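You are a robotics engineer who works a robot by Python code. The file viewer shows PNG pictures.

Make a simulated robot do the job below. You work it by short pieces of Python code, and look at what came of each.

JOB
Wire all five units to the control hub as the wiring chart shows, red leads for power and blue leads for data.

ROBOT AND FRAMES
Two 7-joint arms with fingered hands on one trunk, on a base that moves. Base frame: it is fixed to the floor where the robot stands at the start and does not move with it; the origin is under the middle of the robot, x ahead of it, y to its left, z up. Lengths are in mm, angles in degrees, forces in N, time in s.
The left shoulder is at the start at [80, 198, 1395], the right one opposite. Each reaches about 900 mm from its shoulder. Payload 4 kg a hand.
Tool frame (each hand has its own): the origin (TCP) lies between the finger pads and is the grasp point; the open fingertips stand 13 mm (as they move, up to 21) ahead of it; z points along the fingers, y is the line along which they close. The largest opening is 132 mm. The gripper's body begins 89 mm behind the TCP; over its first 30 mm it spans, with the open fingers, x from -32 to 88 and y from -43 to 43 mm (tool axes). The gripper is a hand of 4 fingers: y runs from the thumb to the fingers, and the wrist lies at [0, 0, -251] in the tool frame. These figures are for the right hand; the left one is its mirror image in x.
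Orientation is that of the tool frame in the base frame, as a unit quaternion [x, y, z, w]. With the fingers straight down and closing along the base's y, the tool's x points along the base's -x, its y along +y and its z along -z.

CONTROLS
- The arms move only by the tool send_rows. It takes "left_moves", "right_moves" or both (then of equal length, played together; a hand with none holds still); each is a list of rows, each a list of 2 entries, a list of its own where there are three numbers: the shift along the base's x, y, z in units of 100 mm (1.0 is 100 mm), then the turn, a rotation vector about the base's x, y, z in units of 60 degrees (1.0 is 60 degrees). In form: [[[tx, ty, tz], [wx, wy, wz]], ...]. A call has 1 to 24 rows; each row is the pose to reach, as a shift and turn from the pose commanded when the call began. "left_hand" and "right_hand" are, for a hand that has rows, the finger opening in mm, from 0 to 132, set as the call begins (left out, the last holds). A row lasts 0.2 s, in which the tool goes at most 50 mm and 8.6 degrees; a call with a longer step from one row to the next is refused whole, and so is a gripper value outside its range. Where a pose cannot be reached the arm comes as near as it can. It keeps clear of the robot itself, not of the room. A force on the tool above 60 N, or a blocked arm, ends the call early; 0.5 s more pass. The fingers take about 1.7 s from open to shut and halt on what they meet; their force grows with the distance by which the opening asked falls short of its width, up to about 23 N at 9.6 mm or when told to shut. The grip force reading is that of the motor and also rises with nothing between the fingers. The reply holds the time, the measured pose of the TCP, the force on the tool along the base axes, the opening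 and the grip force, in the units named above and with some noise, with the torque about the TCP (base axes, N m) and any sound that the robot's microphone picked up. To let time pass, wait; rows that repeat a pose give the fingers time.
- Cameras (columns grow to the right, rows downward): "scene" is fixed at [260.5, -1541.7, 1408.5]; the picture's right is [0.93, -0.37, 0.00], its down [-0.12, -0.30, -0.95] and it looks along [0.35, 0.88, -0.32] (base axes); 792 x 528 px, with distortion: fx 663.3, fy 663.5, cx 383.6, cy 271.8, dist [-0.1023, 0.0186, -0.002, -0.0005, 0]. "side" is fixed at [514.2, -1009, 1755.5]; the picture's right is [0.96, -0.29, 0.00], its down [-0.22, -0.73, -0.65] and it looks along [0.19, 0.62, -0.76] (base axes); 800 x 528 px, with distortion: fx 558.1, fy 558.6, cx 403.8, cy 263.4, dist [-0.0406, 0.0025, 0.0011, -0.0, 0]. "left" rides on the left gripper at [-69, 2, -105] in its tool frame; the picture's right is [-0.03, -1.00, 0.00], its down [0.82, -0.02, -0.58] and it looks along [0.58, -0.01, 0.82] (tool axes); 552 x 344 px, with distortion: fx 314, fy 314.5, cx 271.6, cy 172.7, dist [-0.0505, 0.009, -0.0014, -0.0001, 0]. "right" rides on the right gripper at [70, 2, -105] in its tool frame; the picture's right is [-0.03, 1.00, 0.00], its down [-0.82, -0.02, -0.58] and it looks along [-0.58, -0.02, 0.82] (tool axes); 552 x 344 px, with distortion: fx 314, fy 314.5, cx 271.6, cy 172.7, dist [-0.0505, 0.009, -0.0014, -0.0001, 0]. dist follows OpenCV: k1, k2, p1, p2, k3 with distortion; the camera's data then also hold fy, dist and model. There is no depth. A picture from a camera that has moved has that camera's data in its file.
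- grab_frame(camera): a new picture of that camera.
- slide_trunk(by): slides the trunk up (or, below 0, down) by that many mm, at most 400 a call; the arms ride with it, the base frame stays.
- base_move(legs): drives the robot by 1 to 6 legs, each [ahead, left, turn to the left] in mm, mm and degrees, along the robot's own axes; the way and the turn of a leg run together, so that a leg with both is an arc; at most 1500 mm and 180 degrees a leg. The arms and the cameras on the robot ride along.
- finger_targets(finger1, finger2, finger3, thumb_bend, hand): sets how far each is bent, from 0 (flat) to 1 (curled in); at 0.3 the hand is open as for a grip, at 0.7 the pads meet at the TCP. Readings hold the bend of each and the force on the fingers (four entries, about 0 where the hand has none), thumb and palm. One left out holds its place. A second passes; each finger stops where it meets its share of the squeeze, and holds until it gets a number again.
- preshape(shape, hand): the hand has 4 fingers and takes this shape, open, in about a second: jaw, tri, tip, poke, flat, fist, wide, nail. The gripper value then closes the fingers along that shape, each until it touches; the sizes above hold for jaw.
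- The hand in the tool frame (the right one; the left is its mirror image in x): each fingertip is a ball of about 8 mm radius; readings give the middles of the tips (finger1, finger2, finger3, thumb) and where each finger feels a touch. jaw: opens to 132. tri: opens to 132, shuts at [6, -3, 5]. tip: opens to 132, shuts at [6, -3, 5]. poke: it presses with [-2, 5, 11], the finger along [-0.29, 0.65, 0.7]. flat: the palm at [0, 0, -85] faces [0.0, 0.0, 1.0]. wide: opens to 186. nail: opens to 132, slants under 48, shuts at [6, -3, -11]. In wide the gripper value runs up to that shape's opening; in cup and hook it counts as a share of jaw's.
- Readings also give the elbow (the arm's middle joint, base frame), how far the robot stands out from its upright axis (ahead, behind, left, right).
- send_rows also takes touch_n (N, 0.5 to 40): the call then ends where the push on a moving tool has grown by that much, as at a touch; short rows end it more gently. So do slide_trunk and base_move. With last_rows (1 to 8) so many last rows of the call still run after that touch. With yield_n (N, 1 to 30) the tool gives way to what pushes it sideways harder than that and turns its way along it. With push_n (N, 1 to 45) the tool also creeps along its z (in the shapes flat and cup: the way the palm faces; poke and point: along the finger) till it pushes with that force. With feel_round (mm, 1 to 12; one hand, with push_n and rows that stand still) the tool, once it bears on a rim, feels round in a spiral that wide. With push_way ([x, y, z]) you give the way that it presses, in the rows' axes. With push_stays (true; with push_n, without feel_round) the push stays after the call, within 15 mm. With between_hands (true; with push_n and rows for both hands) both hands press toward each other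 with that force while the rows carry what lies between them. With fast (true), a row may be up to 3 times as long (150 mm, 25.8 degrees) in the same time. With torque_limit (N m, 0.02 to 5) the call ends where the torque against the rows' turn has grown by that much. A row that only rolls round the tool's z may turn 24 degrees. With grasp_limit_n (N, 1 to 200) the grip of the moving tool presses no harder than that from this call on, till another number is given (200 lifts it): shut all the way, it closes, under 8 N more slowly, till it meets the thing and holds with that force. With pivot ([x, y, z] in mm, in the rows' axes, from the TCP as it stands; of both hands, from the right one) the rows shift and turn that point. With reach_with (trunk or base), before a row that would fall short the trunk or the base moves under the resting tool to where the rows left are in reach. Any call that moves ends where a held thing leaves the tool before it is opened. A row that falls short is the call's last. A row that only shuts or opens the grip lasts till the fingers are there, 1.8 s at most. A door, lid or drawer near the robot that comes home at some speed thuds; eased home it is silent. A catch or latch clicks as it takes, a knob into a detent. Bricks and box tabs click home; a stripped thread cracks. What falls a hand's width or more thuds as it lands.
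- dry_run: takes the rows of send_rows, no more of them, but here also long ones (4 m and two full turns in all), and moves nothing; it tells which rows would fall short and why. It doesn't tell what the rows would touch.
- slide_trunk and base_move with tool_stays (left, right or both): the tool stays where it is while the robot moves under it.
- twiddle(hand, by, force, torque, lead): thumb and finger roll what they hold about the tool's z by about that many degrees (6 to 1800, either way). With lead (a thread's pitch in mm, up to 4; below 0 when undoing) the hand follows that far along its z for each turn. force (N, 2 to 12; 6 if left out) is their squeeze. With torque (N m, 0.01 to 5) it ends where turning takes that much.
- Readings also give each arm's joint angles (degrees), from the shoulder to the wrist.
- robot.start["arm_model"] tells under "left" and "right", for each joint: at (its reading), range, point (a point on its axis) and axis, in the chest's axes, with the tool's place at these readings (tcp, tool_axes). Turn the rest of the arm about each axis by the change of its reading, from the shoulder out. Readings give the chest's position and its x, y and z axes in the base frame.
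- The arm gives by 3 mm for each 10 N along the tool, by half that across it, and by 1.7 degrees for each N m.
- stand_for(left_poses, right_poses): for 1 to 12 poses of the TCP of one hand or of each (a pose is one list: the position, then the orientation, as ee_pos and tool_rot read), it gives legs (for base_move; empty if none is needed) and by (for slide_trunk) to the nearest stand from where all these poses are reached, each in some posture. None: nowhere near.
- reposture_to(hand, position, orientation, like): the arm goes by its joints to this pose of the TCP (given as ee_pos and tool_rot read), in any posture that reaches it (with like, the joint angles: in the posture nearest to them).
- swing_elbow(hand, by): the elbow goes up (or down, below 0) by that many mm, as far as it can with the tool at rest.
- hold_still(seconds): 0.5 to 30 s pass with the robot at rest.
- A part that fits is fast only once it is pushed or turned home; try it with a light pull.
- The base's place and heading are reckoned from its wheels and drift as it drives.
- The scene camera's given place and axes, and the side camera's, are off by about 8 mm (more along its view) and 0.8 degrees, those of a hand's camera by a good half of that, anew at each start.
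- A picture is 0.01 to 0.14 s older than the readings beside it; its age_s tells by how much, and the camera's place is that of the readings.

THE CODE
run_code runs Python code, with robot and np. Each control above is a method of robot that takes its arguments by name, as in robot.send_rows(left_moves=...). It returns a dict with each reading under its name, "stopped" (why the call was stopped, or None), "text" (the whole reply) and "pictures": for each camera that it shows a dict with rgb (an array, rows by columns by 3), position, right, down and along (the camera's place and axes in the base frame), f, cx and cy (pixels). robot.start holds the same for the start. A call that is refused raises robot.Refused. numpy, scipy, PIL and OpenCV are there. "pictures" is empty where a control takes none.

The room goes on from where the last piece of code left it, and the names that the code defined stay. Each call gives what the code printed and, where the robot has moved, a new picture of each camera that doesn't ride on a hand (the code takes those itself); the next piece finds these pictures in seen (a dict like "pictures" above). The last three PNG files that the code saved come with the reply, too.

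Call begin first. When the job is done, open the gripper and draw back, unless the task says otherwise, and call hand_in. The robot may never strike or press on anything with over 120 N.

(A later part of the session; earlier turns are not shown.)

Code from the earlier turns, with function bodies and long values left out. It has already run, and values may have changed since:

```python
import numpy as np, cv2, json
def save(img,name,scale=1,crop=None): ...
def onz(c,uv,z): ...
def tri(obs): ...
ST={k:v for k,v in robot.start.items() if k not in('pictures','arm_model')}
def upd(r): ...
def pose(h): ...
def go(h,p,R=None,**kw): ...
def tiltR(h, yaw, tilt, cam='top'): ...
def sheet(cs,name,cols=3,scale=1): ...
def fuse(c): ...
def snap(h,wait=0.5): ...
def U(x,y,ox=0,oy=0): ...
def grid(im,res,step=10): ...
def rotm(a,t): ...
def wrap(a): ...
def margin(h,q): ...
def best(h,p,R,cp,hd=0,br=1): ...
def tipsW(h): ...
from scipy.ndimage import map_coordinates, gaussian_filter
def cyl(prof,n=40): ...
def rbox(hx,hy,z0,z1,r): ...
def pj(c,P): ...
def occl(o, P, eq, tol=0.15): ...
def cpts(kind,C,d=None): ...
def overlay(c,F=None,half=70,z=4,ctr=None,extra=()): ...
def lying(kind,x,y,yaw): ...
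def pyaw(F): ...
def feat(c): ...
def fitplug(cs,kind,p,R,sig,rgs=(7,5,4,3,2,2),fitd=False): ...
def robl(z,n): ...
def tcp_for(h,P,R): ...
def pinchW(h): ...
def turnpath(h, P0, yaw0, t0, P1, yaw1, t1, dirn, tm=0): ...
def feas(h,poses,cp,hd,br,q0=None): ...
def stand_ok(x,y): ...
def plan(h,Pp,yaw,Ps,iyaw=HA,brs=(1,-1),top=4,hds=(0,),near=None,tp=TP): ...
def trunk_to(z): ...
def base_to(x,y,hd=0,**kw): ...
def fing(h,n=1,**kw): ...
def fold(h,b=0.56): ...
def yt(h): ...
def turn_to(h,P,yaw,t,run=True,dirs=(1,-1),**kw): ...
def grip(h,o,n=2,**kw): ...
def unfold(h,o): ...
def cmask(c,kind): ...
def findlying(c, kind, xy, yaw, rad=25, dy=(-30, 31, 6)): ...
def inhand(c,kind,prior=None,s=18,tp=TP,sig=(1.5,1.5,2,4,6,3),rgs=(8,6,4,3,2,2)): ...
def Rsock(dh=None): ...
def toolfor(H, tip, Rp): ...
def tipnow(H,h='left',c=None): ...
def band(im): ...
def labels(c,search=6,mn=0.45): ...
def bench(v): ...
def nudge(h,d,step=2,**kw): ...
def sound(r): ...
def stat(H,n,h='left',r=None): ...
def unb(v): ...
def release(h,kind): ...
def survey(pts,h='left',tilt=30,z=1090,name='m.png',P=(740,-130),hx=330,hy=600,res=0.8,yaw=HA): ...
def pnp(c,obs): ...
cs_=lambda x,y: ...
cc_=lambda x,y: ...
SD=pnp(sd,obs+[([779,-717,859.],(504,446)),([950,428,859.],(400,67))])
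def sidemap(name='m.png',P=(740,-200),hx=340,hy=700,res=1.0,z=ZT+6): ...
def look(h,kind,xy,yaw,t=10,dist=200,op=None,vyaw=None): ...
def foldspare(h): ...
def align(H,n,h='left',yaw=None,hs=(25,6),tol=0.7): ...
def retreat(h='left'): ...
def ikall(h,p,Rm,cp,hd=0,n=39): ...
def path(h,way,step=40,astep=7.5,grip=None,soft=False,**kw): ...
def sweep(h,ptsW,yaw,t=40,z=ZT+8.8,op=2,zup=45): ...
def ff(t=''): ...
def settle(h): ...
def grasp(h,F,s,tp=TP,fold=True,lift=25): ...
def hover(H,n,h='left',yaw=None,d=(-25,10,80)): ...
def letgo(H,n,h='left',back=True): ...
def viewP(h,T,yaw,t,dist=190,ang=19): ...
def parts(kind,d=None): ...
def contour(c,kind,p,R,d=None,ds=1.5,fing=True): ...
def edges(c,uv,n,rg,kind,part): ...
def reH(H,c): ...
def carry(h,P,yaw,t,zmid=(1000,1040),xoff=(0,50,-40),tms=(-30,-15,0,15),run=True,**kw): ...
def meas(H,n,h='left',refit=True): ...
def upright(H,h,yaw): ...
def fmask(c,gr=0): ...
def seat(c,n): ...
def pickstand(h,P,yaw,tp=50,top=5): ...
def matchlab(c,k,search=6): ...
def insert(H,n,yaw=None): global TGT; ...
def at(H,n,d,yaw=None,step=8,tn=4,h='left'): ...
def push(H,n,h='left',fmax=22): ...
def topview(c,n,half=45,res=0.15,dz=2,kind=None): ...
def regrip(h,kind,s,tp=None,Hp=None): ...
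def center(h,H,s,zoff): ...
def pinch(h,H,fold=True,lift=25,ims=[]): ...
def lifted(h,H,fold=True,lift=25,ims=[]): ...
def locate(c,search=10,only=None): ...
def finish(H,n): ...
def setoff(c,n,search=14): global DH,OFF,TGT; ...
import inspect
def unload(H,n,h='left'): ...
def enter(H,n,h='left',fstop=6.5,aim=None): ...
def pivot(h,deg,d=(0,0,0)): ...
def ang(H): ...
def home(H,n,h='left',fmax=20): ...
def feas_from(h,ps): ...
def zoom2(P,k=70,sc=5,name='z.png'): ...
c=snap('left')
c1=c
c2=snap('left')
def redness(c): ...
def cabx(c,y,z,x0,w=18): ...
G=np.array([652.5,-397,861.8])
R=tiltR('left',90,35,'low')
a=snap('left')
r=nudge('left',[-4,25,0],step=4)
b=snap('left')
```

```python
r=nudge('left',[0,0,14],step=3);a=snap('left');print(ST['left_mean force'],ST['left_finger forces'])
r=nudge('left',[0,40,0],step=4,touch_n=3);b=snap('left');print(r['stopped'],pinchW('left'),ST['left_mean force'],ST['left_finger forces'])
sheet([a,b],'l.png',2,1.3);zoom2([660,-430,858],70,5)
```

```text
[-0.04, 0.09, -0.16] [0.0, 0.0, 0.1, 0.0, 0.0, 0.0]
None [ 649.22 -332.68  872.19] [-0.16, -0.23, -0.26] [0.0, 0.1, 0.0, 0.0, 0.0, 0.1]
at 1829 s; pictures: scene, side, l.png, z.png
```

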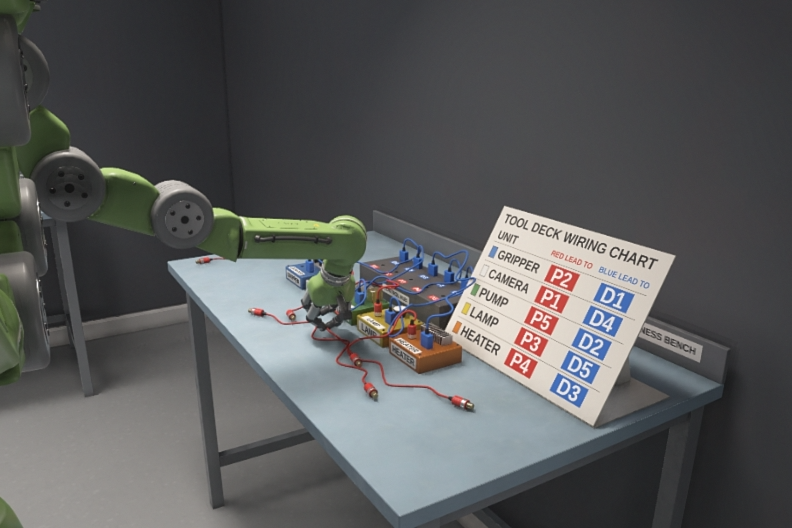

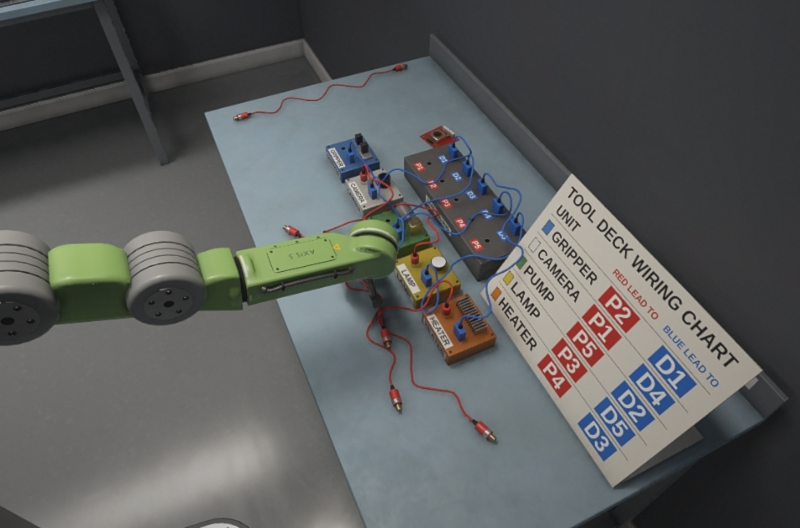

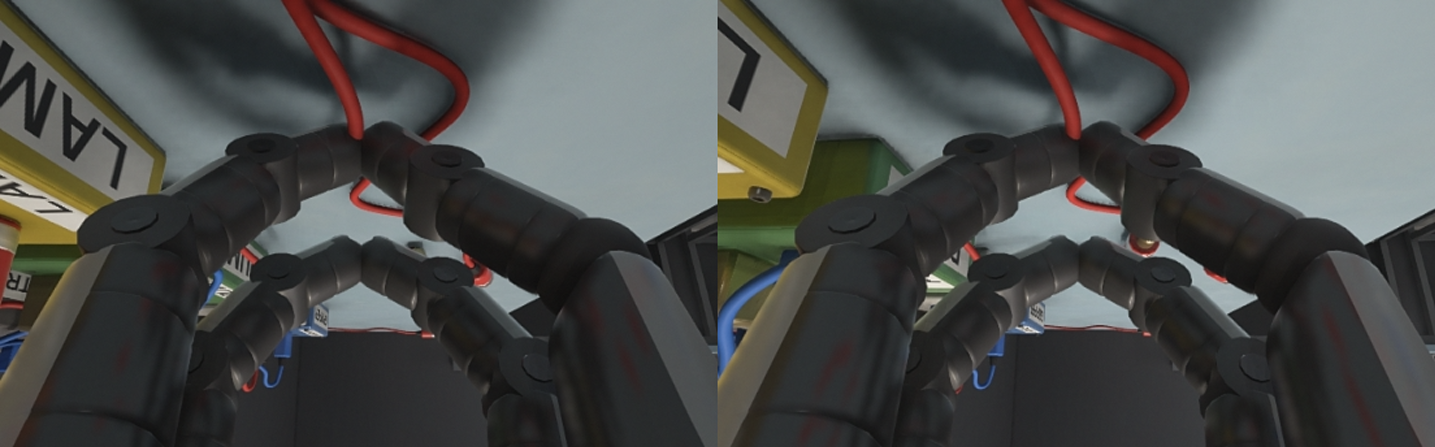

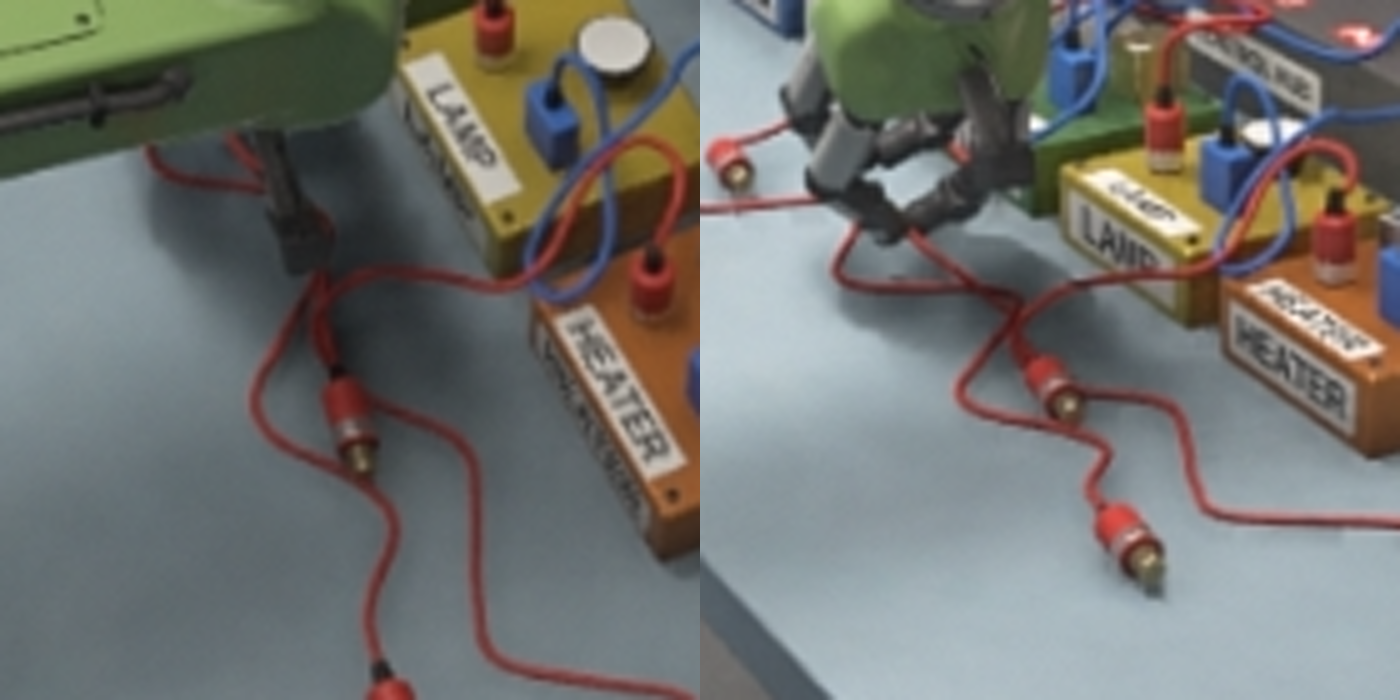

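```python
r=nudge('left',[0,5,30],step=3);a=snap('left');print(ST['left_mean force']);zoom2([660,-410,858],70,5,'z1.png')
r=nudge('left',[0,30,5],step=4,touch_n=3);b=snap('left');print(r['stopped'],pinchW('left'),ST['left_mean force'])
sheet([a,b],'l.png',2,1.3);zoom2([660,-400,858],70,5)
```

```text
[-0.12, -0.21, -0.09]
None [ 647.42 -296.78  907.59] [-0.23, -0.37, 0.16]
at 1835 s; pictures: scene, side, z1.png, l.png, z.png
```

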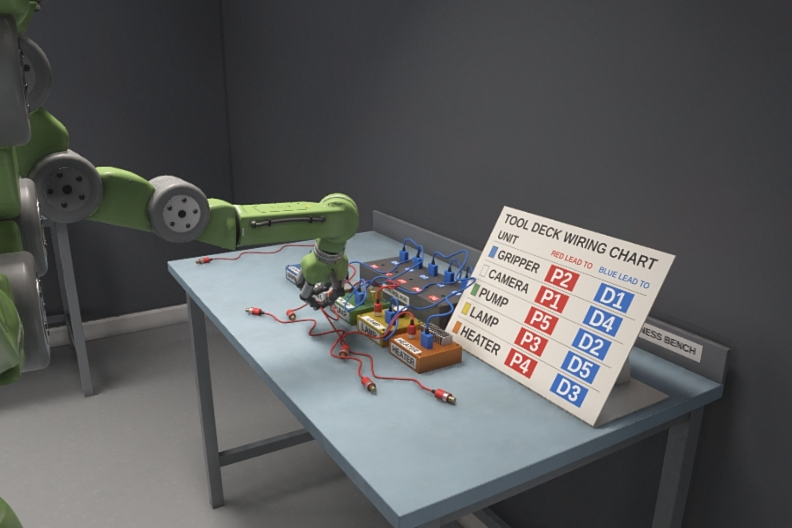

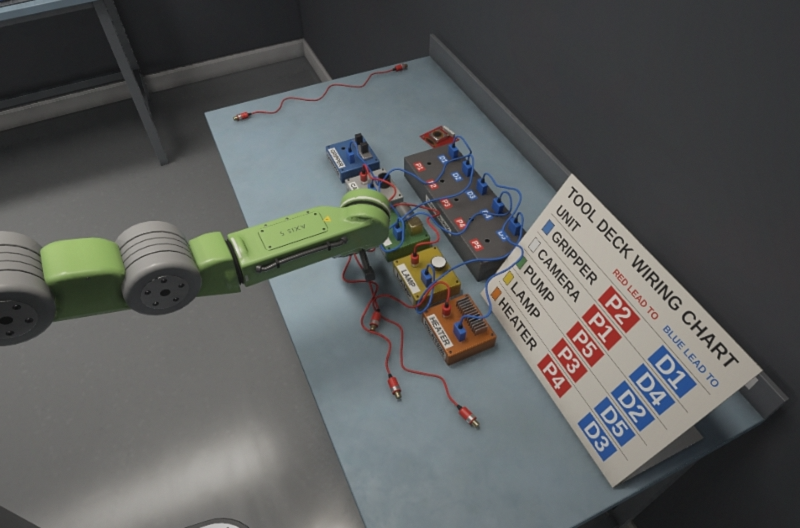

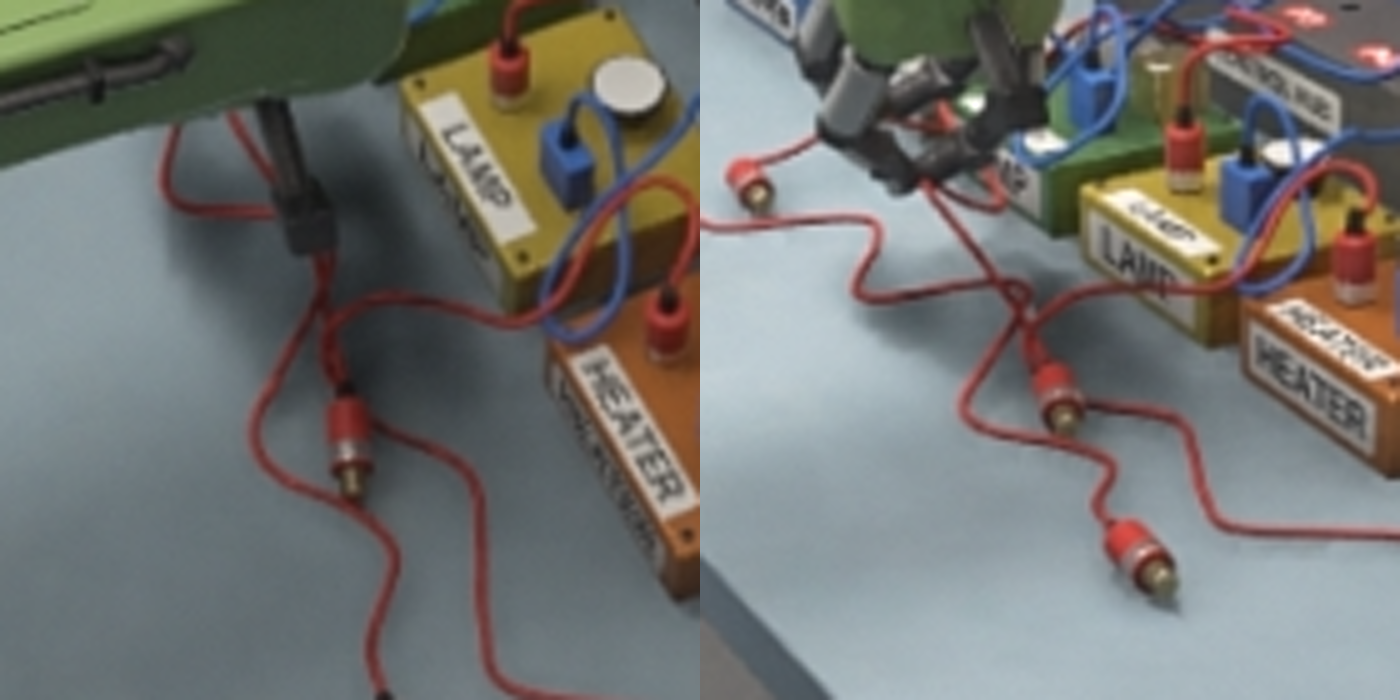

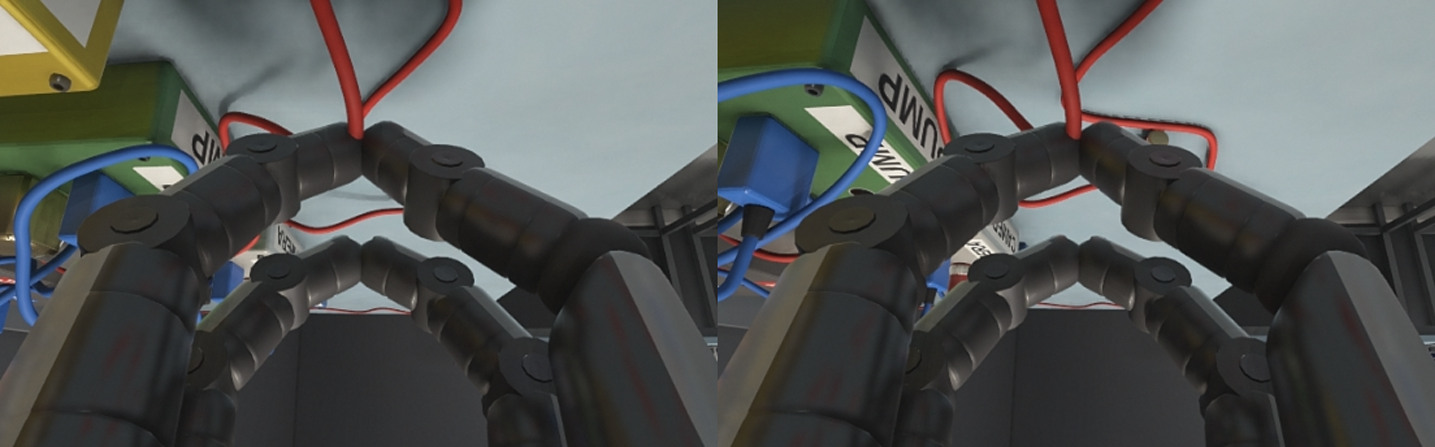

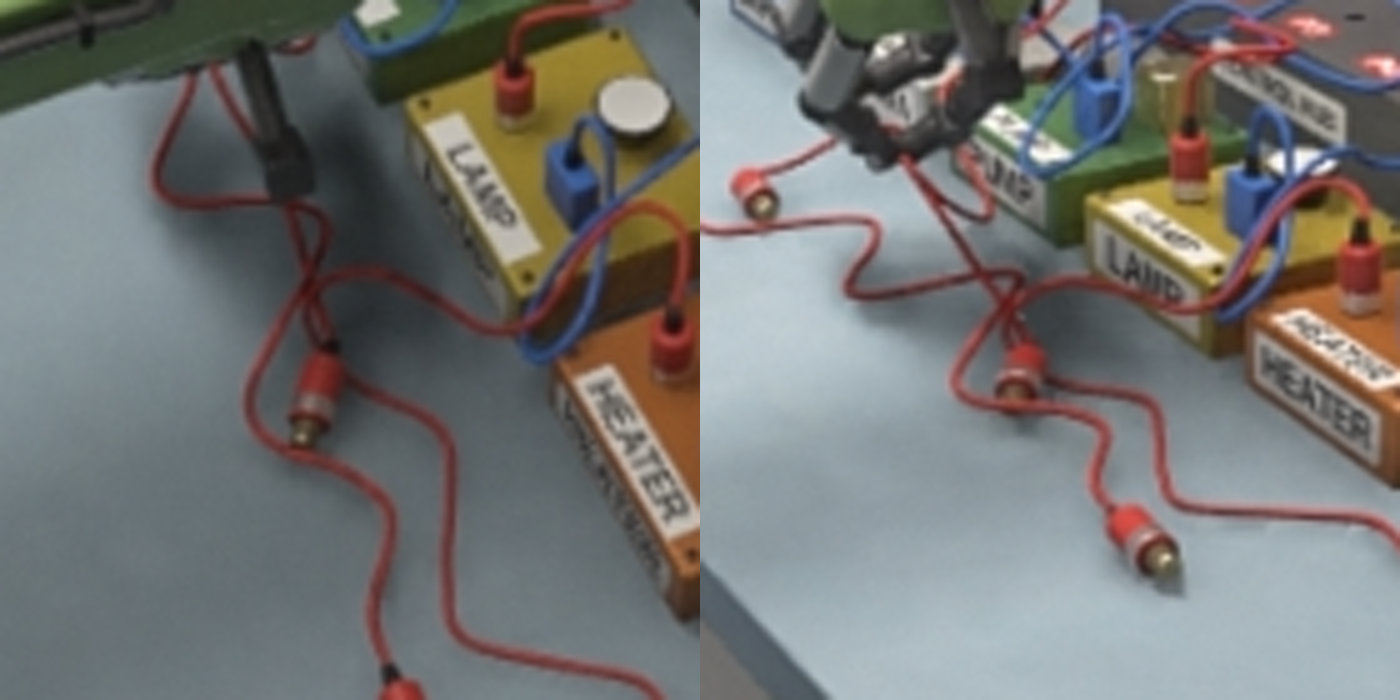

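```python
r=nudge('left',[0,-10,40],step=4,touch_n=3);upd(robot.hold_still(seconds=0.6));print(ST['left_mean force']);zoom2([660,-380,878],60,6,'z1.png')
r=nudge('left',[0,-10,35],step=4,touch_n=3);b=snap('left');print(r['stopped'],pinchW('left'),ST['left_mean force'])
zoom2([660,-370,888],60,6)
```

```text
[0.1, -0.05, -0.88]
None [ 647.22 -317.88  982.39] [0.32, -0.18, -0.76]
at 1841 s; pictures: scene, side, z1.png, z.png
```

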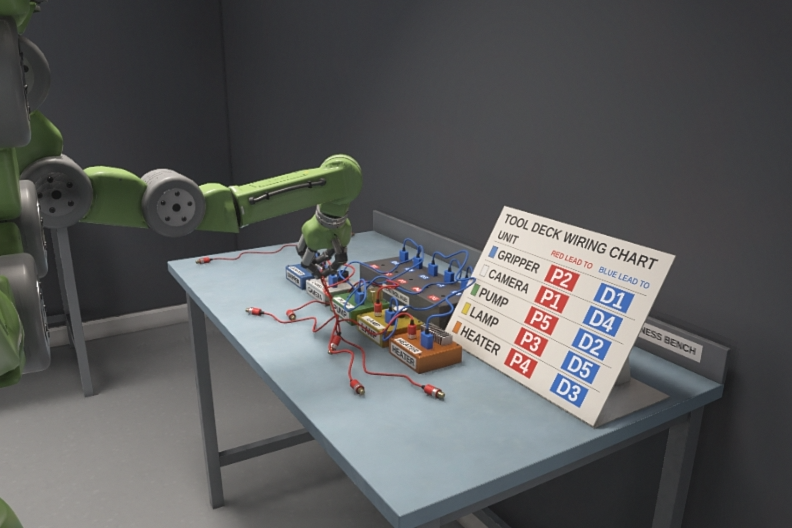

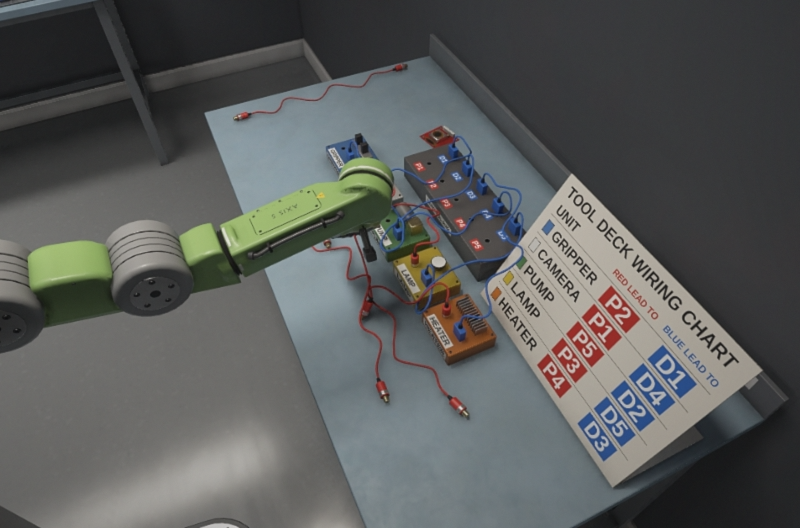

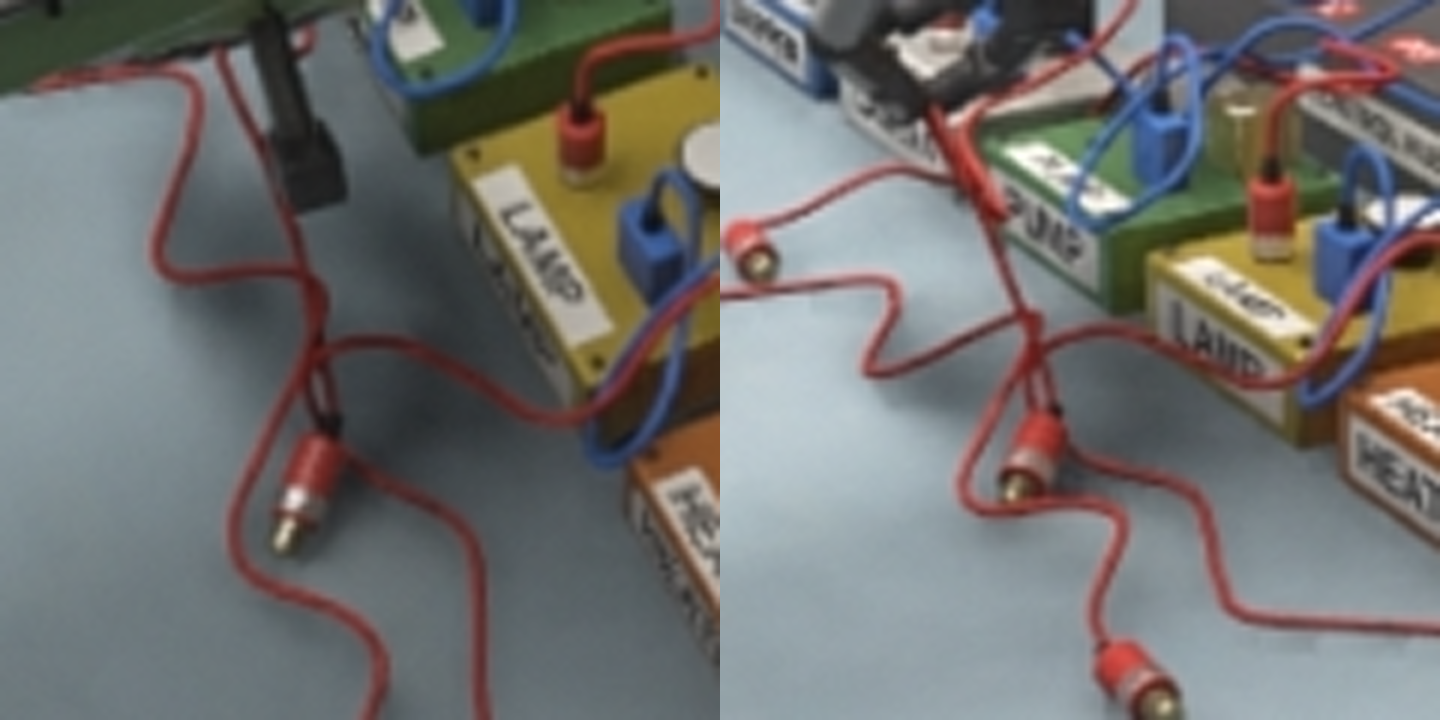

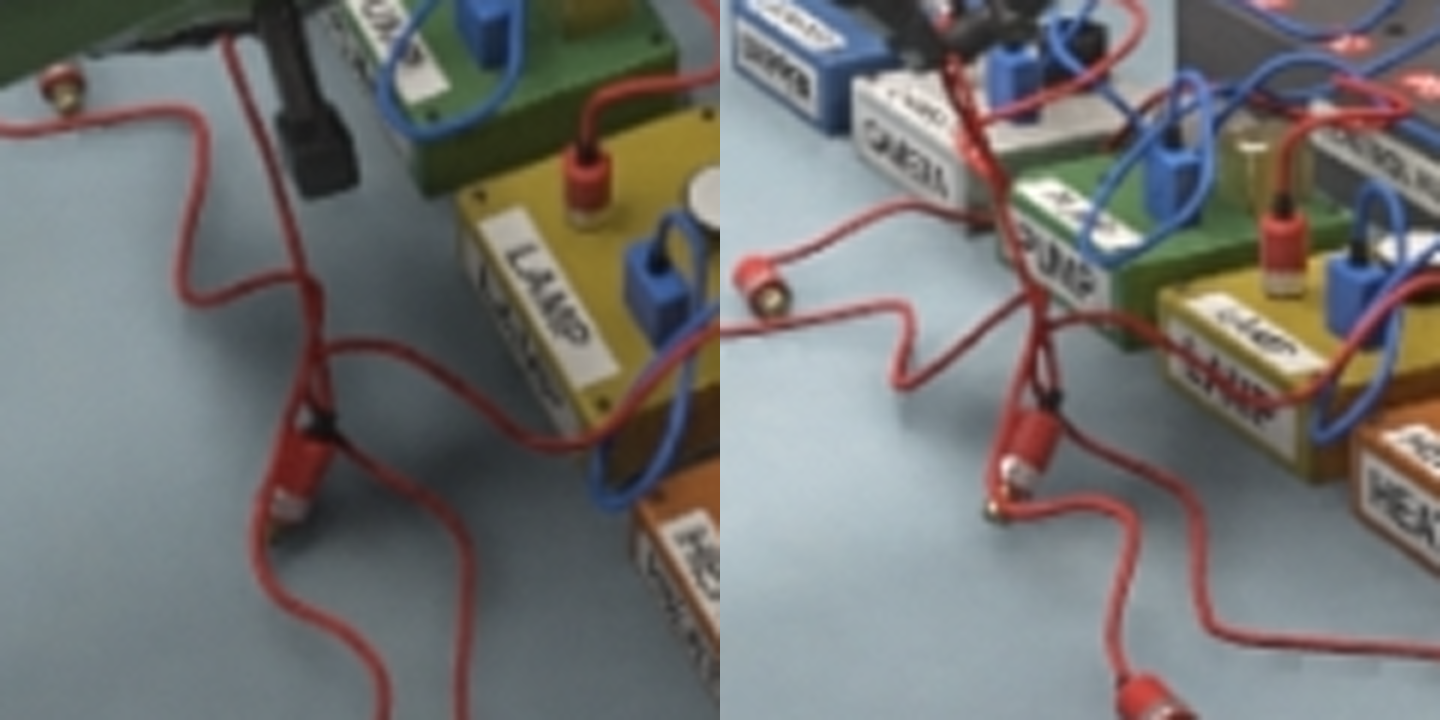

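```python
r=nudge('left',[0,0,35],step=5,touch_n=3);upd(robot.hold_still(seconds=0.6));print(ST['left_mean force']);zoom2([660,-350,898],60,6,'z1.png')
r=nudge('left',[-5,50,0],step=5,touch_n=3);b=snap('left');print(r['stopped'],pinchW('left'),ST['left_mean force'],sound(r))
zoom2([660,-330,898],60,6)
```

```text
[-0.18, -0.12, -0.5]
None [ 643.02 -267.48 1017.69] [0.2, -0.3, 0.05] []
at 1847 s; pictures: scene, side, z1.png, z.png
```

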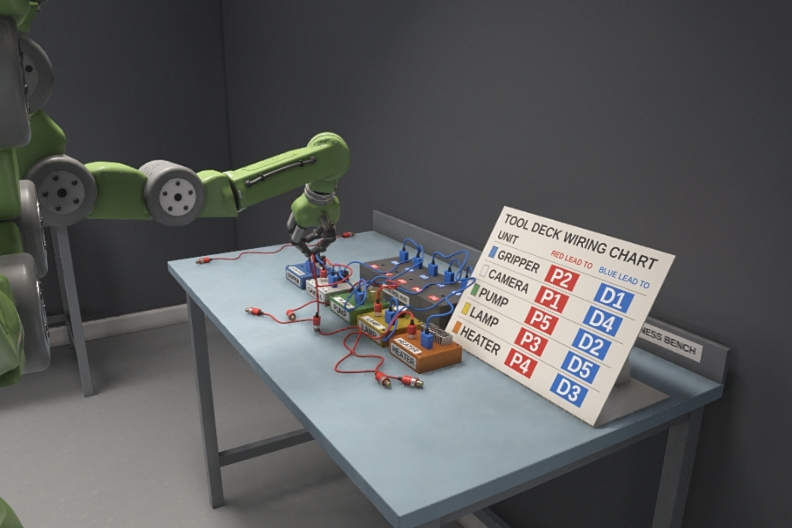

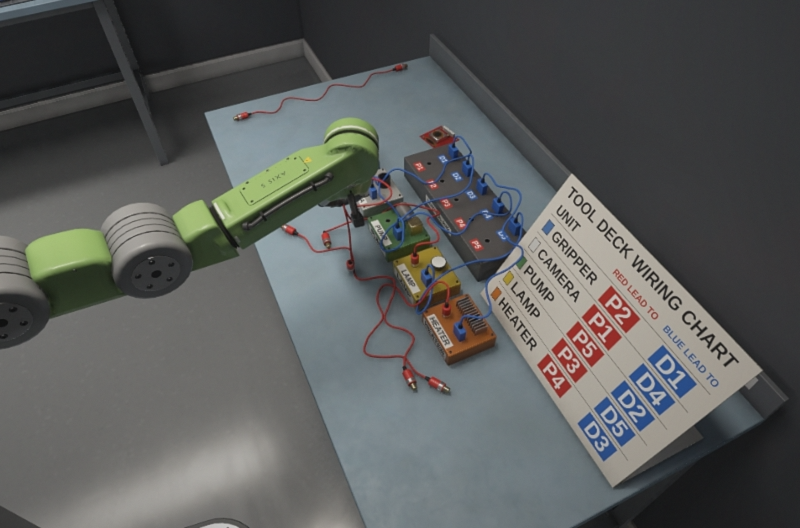

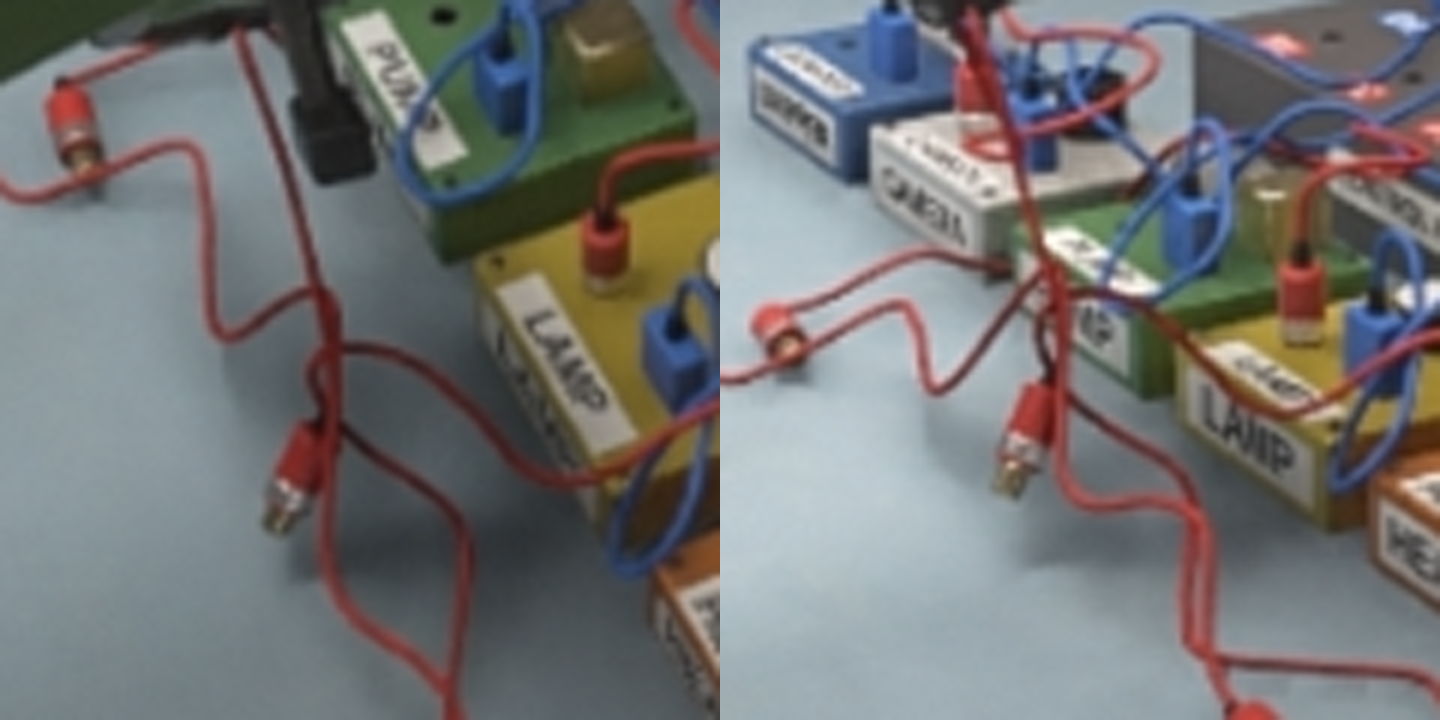

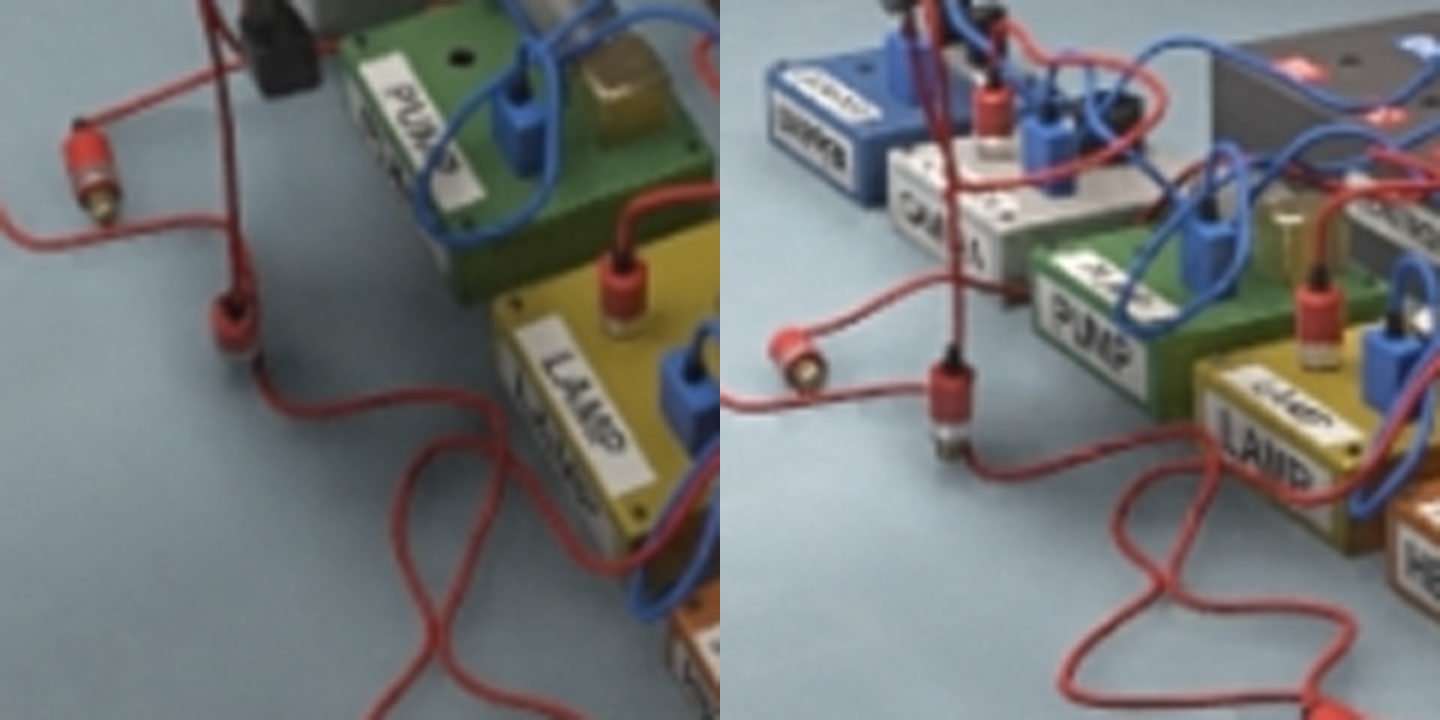

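```python
r=nudge('left',[-45,10,25],step=6,touch_n=3);print(r['stopped'])
b=ST['robot x, y, heading'];base_to(b[0],b[1]+380,touch_n=5)
upd(robot.hold_still(seconds=1.0));print(pinchW('left'),ST['left_mean force'])
zoom2([600,60,930],90,4)
```

```text
None
base [52.1, -332.5, -0.6] chest [53.4, -331.6, 1399.7]
[ 601.23  122.32 1042.79] [0.06, -0.27, -0.07]
at 1859 s; pictures: scene, side, z.png
```

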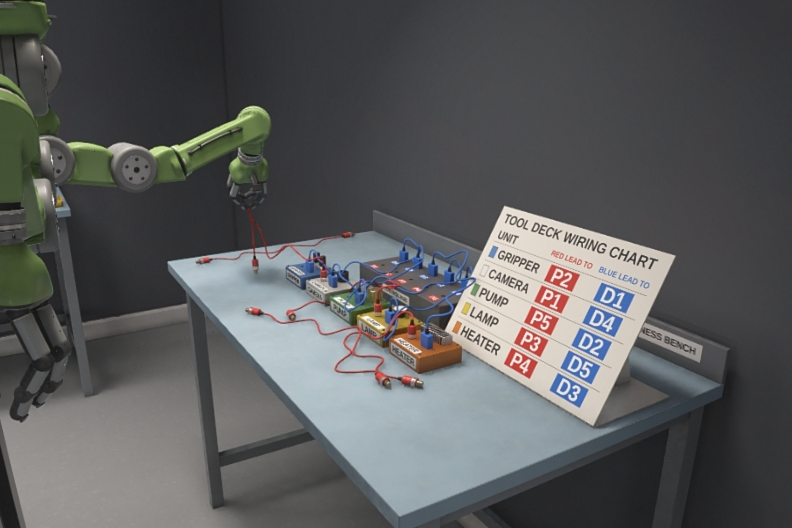

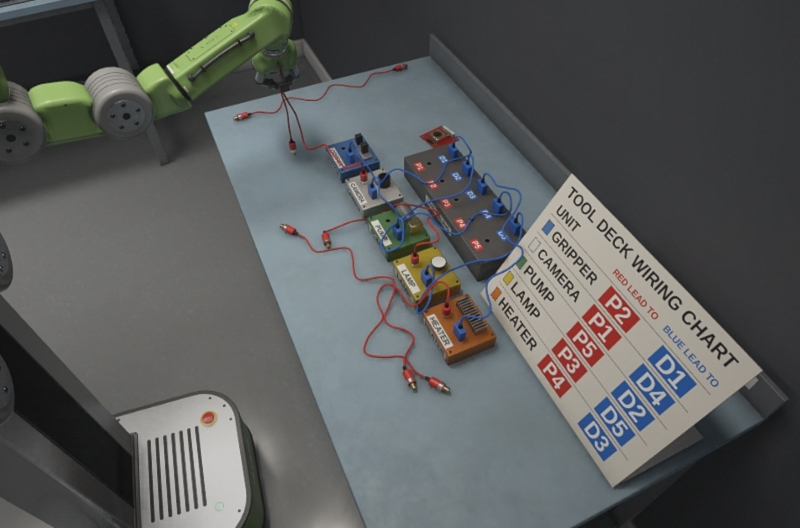

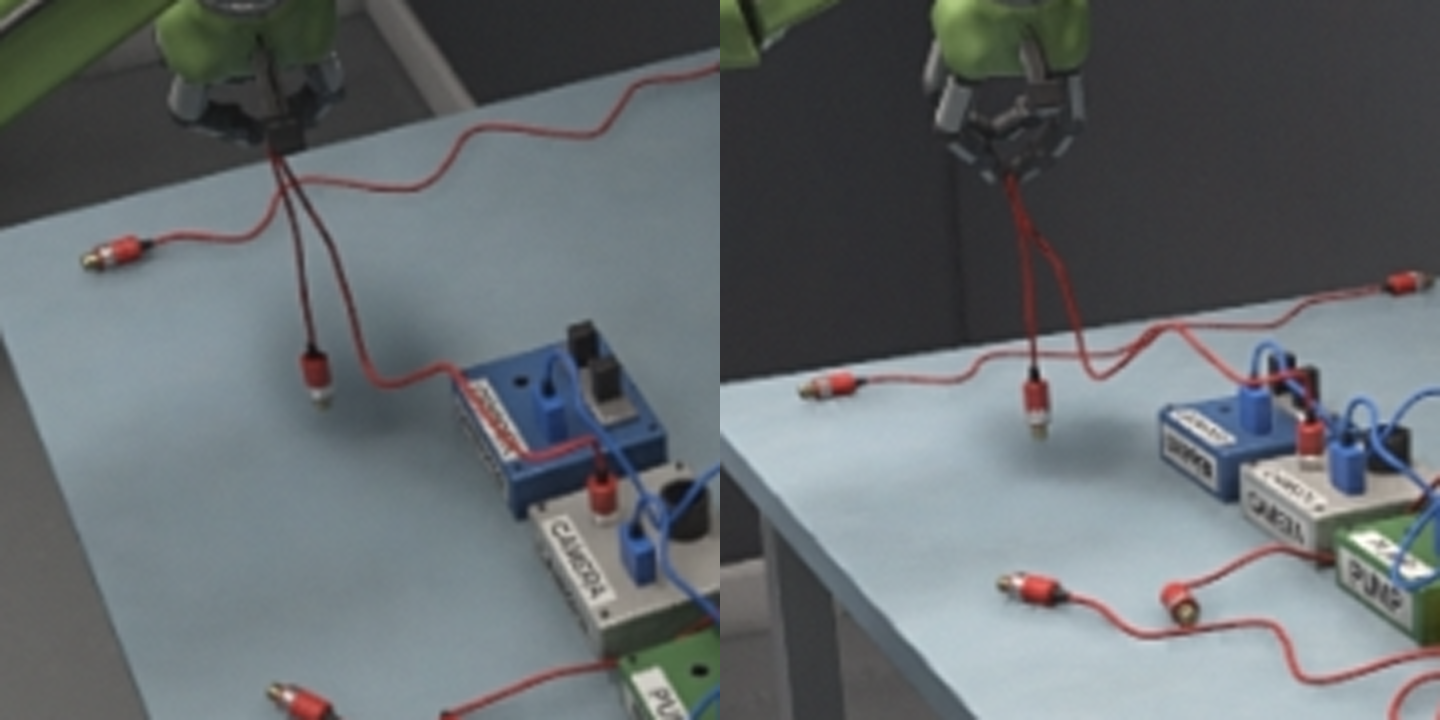

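```python
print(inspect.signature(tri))
P0=pinchW('left');R=pose('left')[1]
go('left',tcp_for('left',np.array([580,175,P0[2]]),R),R,step=8);upd(robot.hold_still(seconds=1.5))
pts=[(580,175,1020),(580,168,1008),(580,140,990),(580,100,960),(582,65,925),(585,40,895),(587,28,872)]
r=path('left',[(tcp_for('left',np.array(p,float),R),R) for p in pts],step=5,touch_n=4,soft=True);print(r['stopped'],pinchW('left'))
save(snap('left'),'l.png',1.5);zoom2([580,100,870],90,4)
```

```text
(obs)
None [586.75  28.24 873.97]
at 1874 s; pictures: scene, side, l.png, z.png
```

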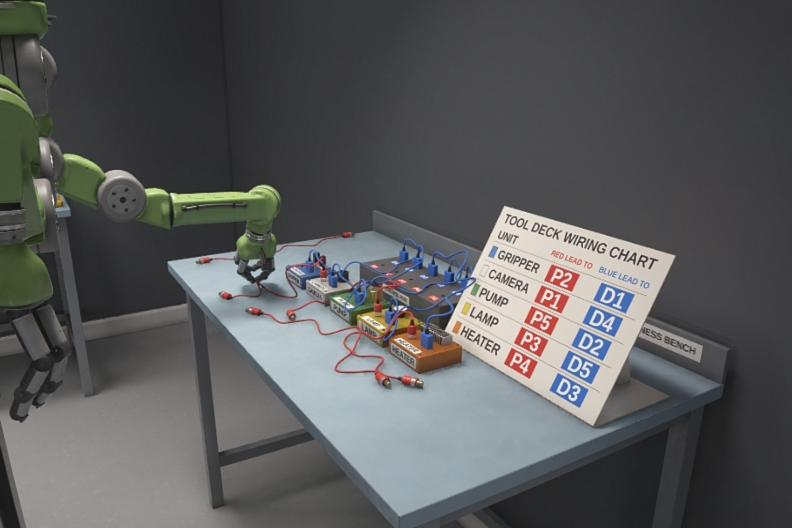

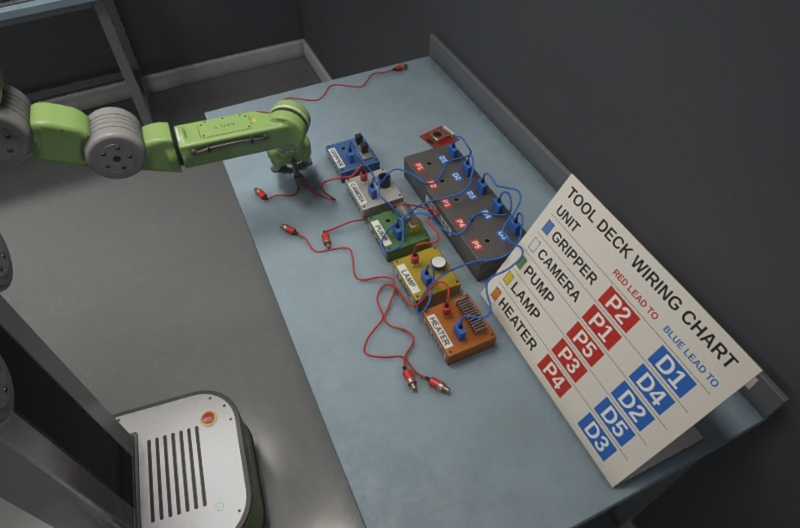

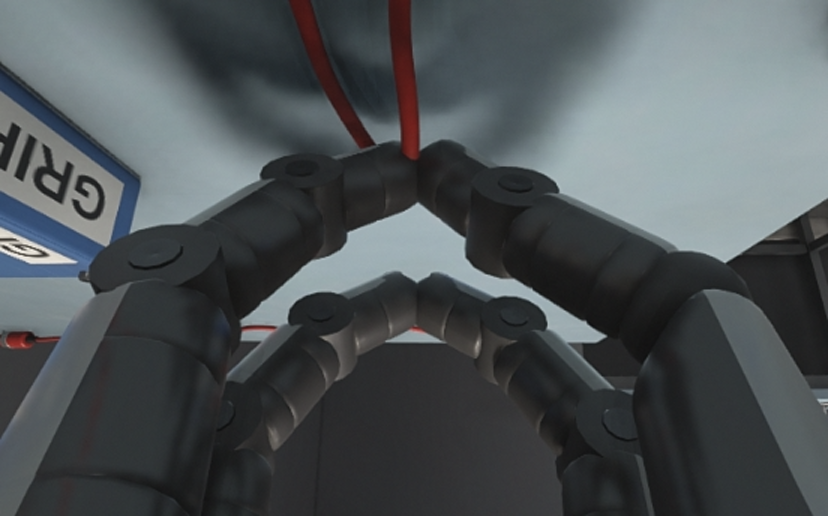

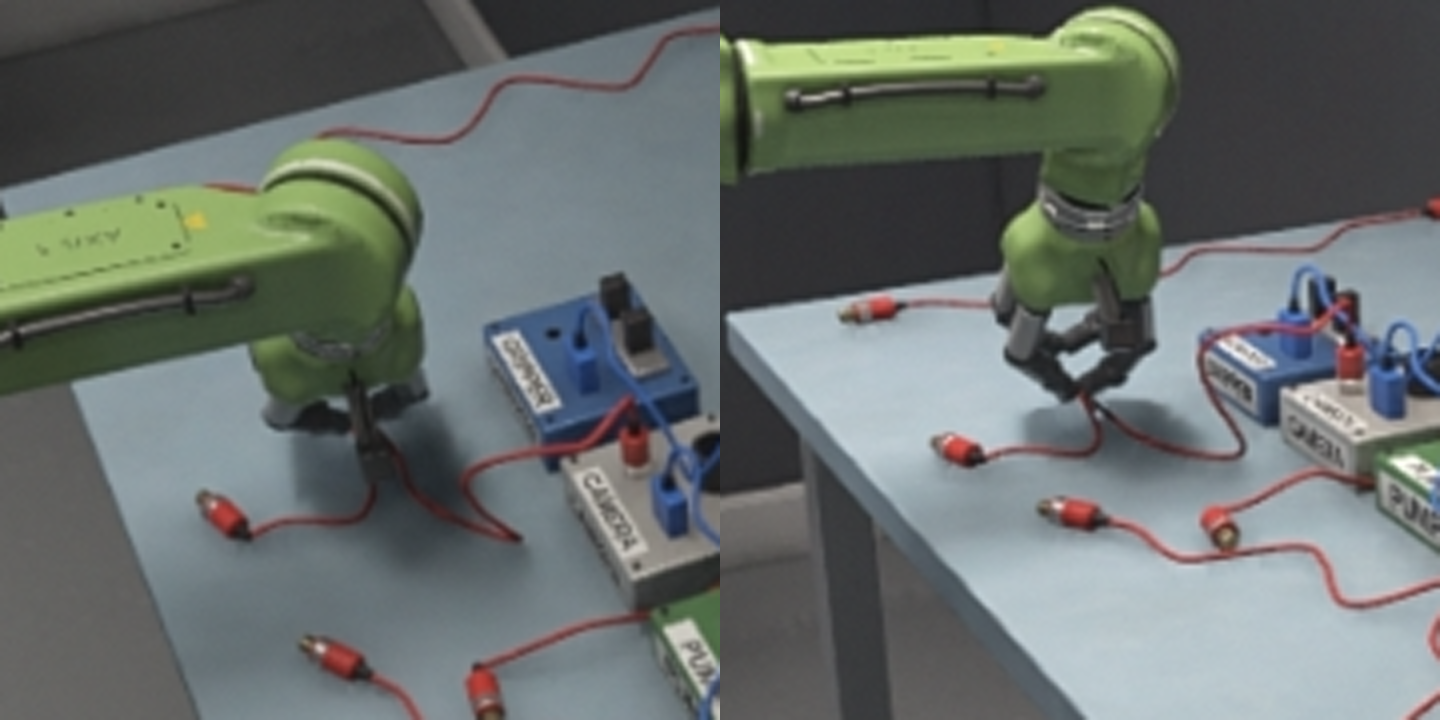

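```python
print(onz(SD,(257,188),859),onz(SD,(266,198),859),onz(SD,(283,226),859),onz(SD,(296,234),859))
pts=[(595,20,905),(620,-10,930),(632,-45,945)]
r=path('left',[(tcp_for('left',np.array(p,float),R),R) for p in pts],step=5,touch_n=4,soft=True);print(r['stopped'],pinchW('left'))
upd(robot.hold_still(seconds=0.6));zoom2([560,0,870],80,4.5)
```

```text
[474.5   20.26 859.  ] [490.01 -19.95 859.  ] [ 513.42 -120.15  859.  ] [ 536.63 -152.29  859.  ]
None [631.43 -45.68 944.09]
at 1881 s; pictures: scene, side, z.png
```

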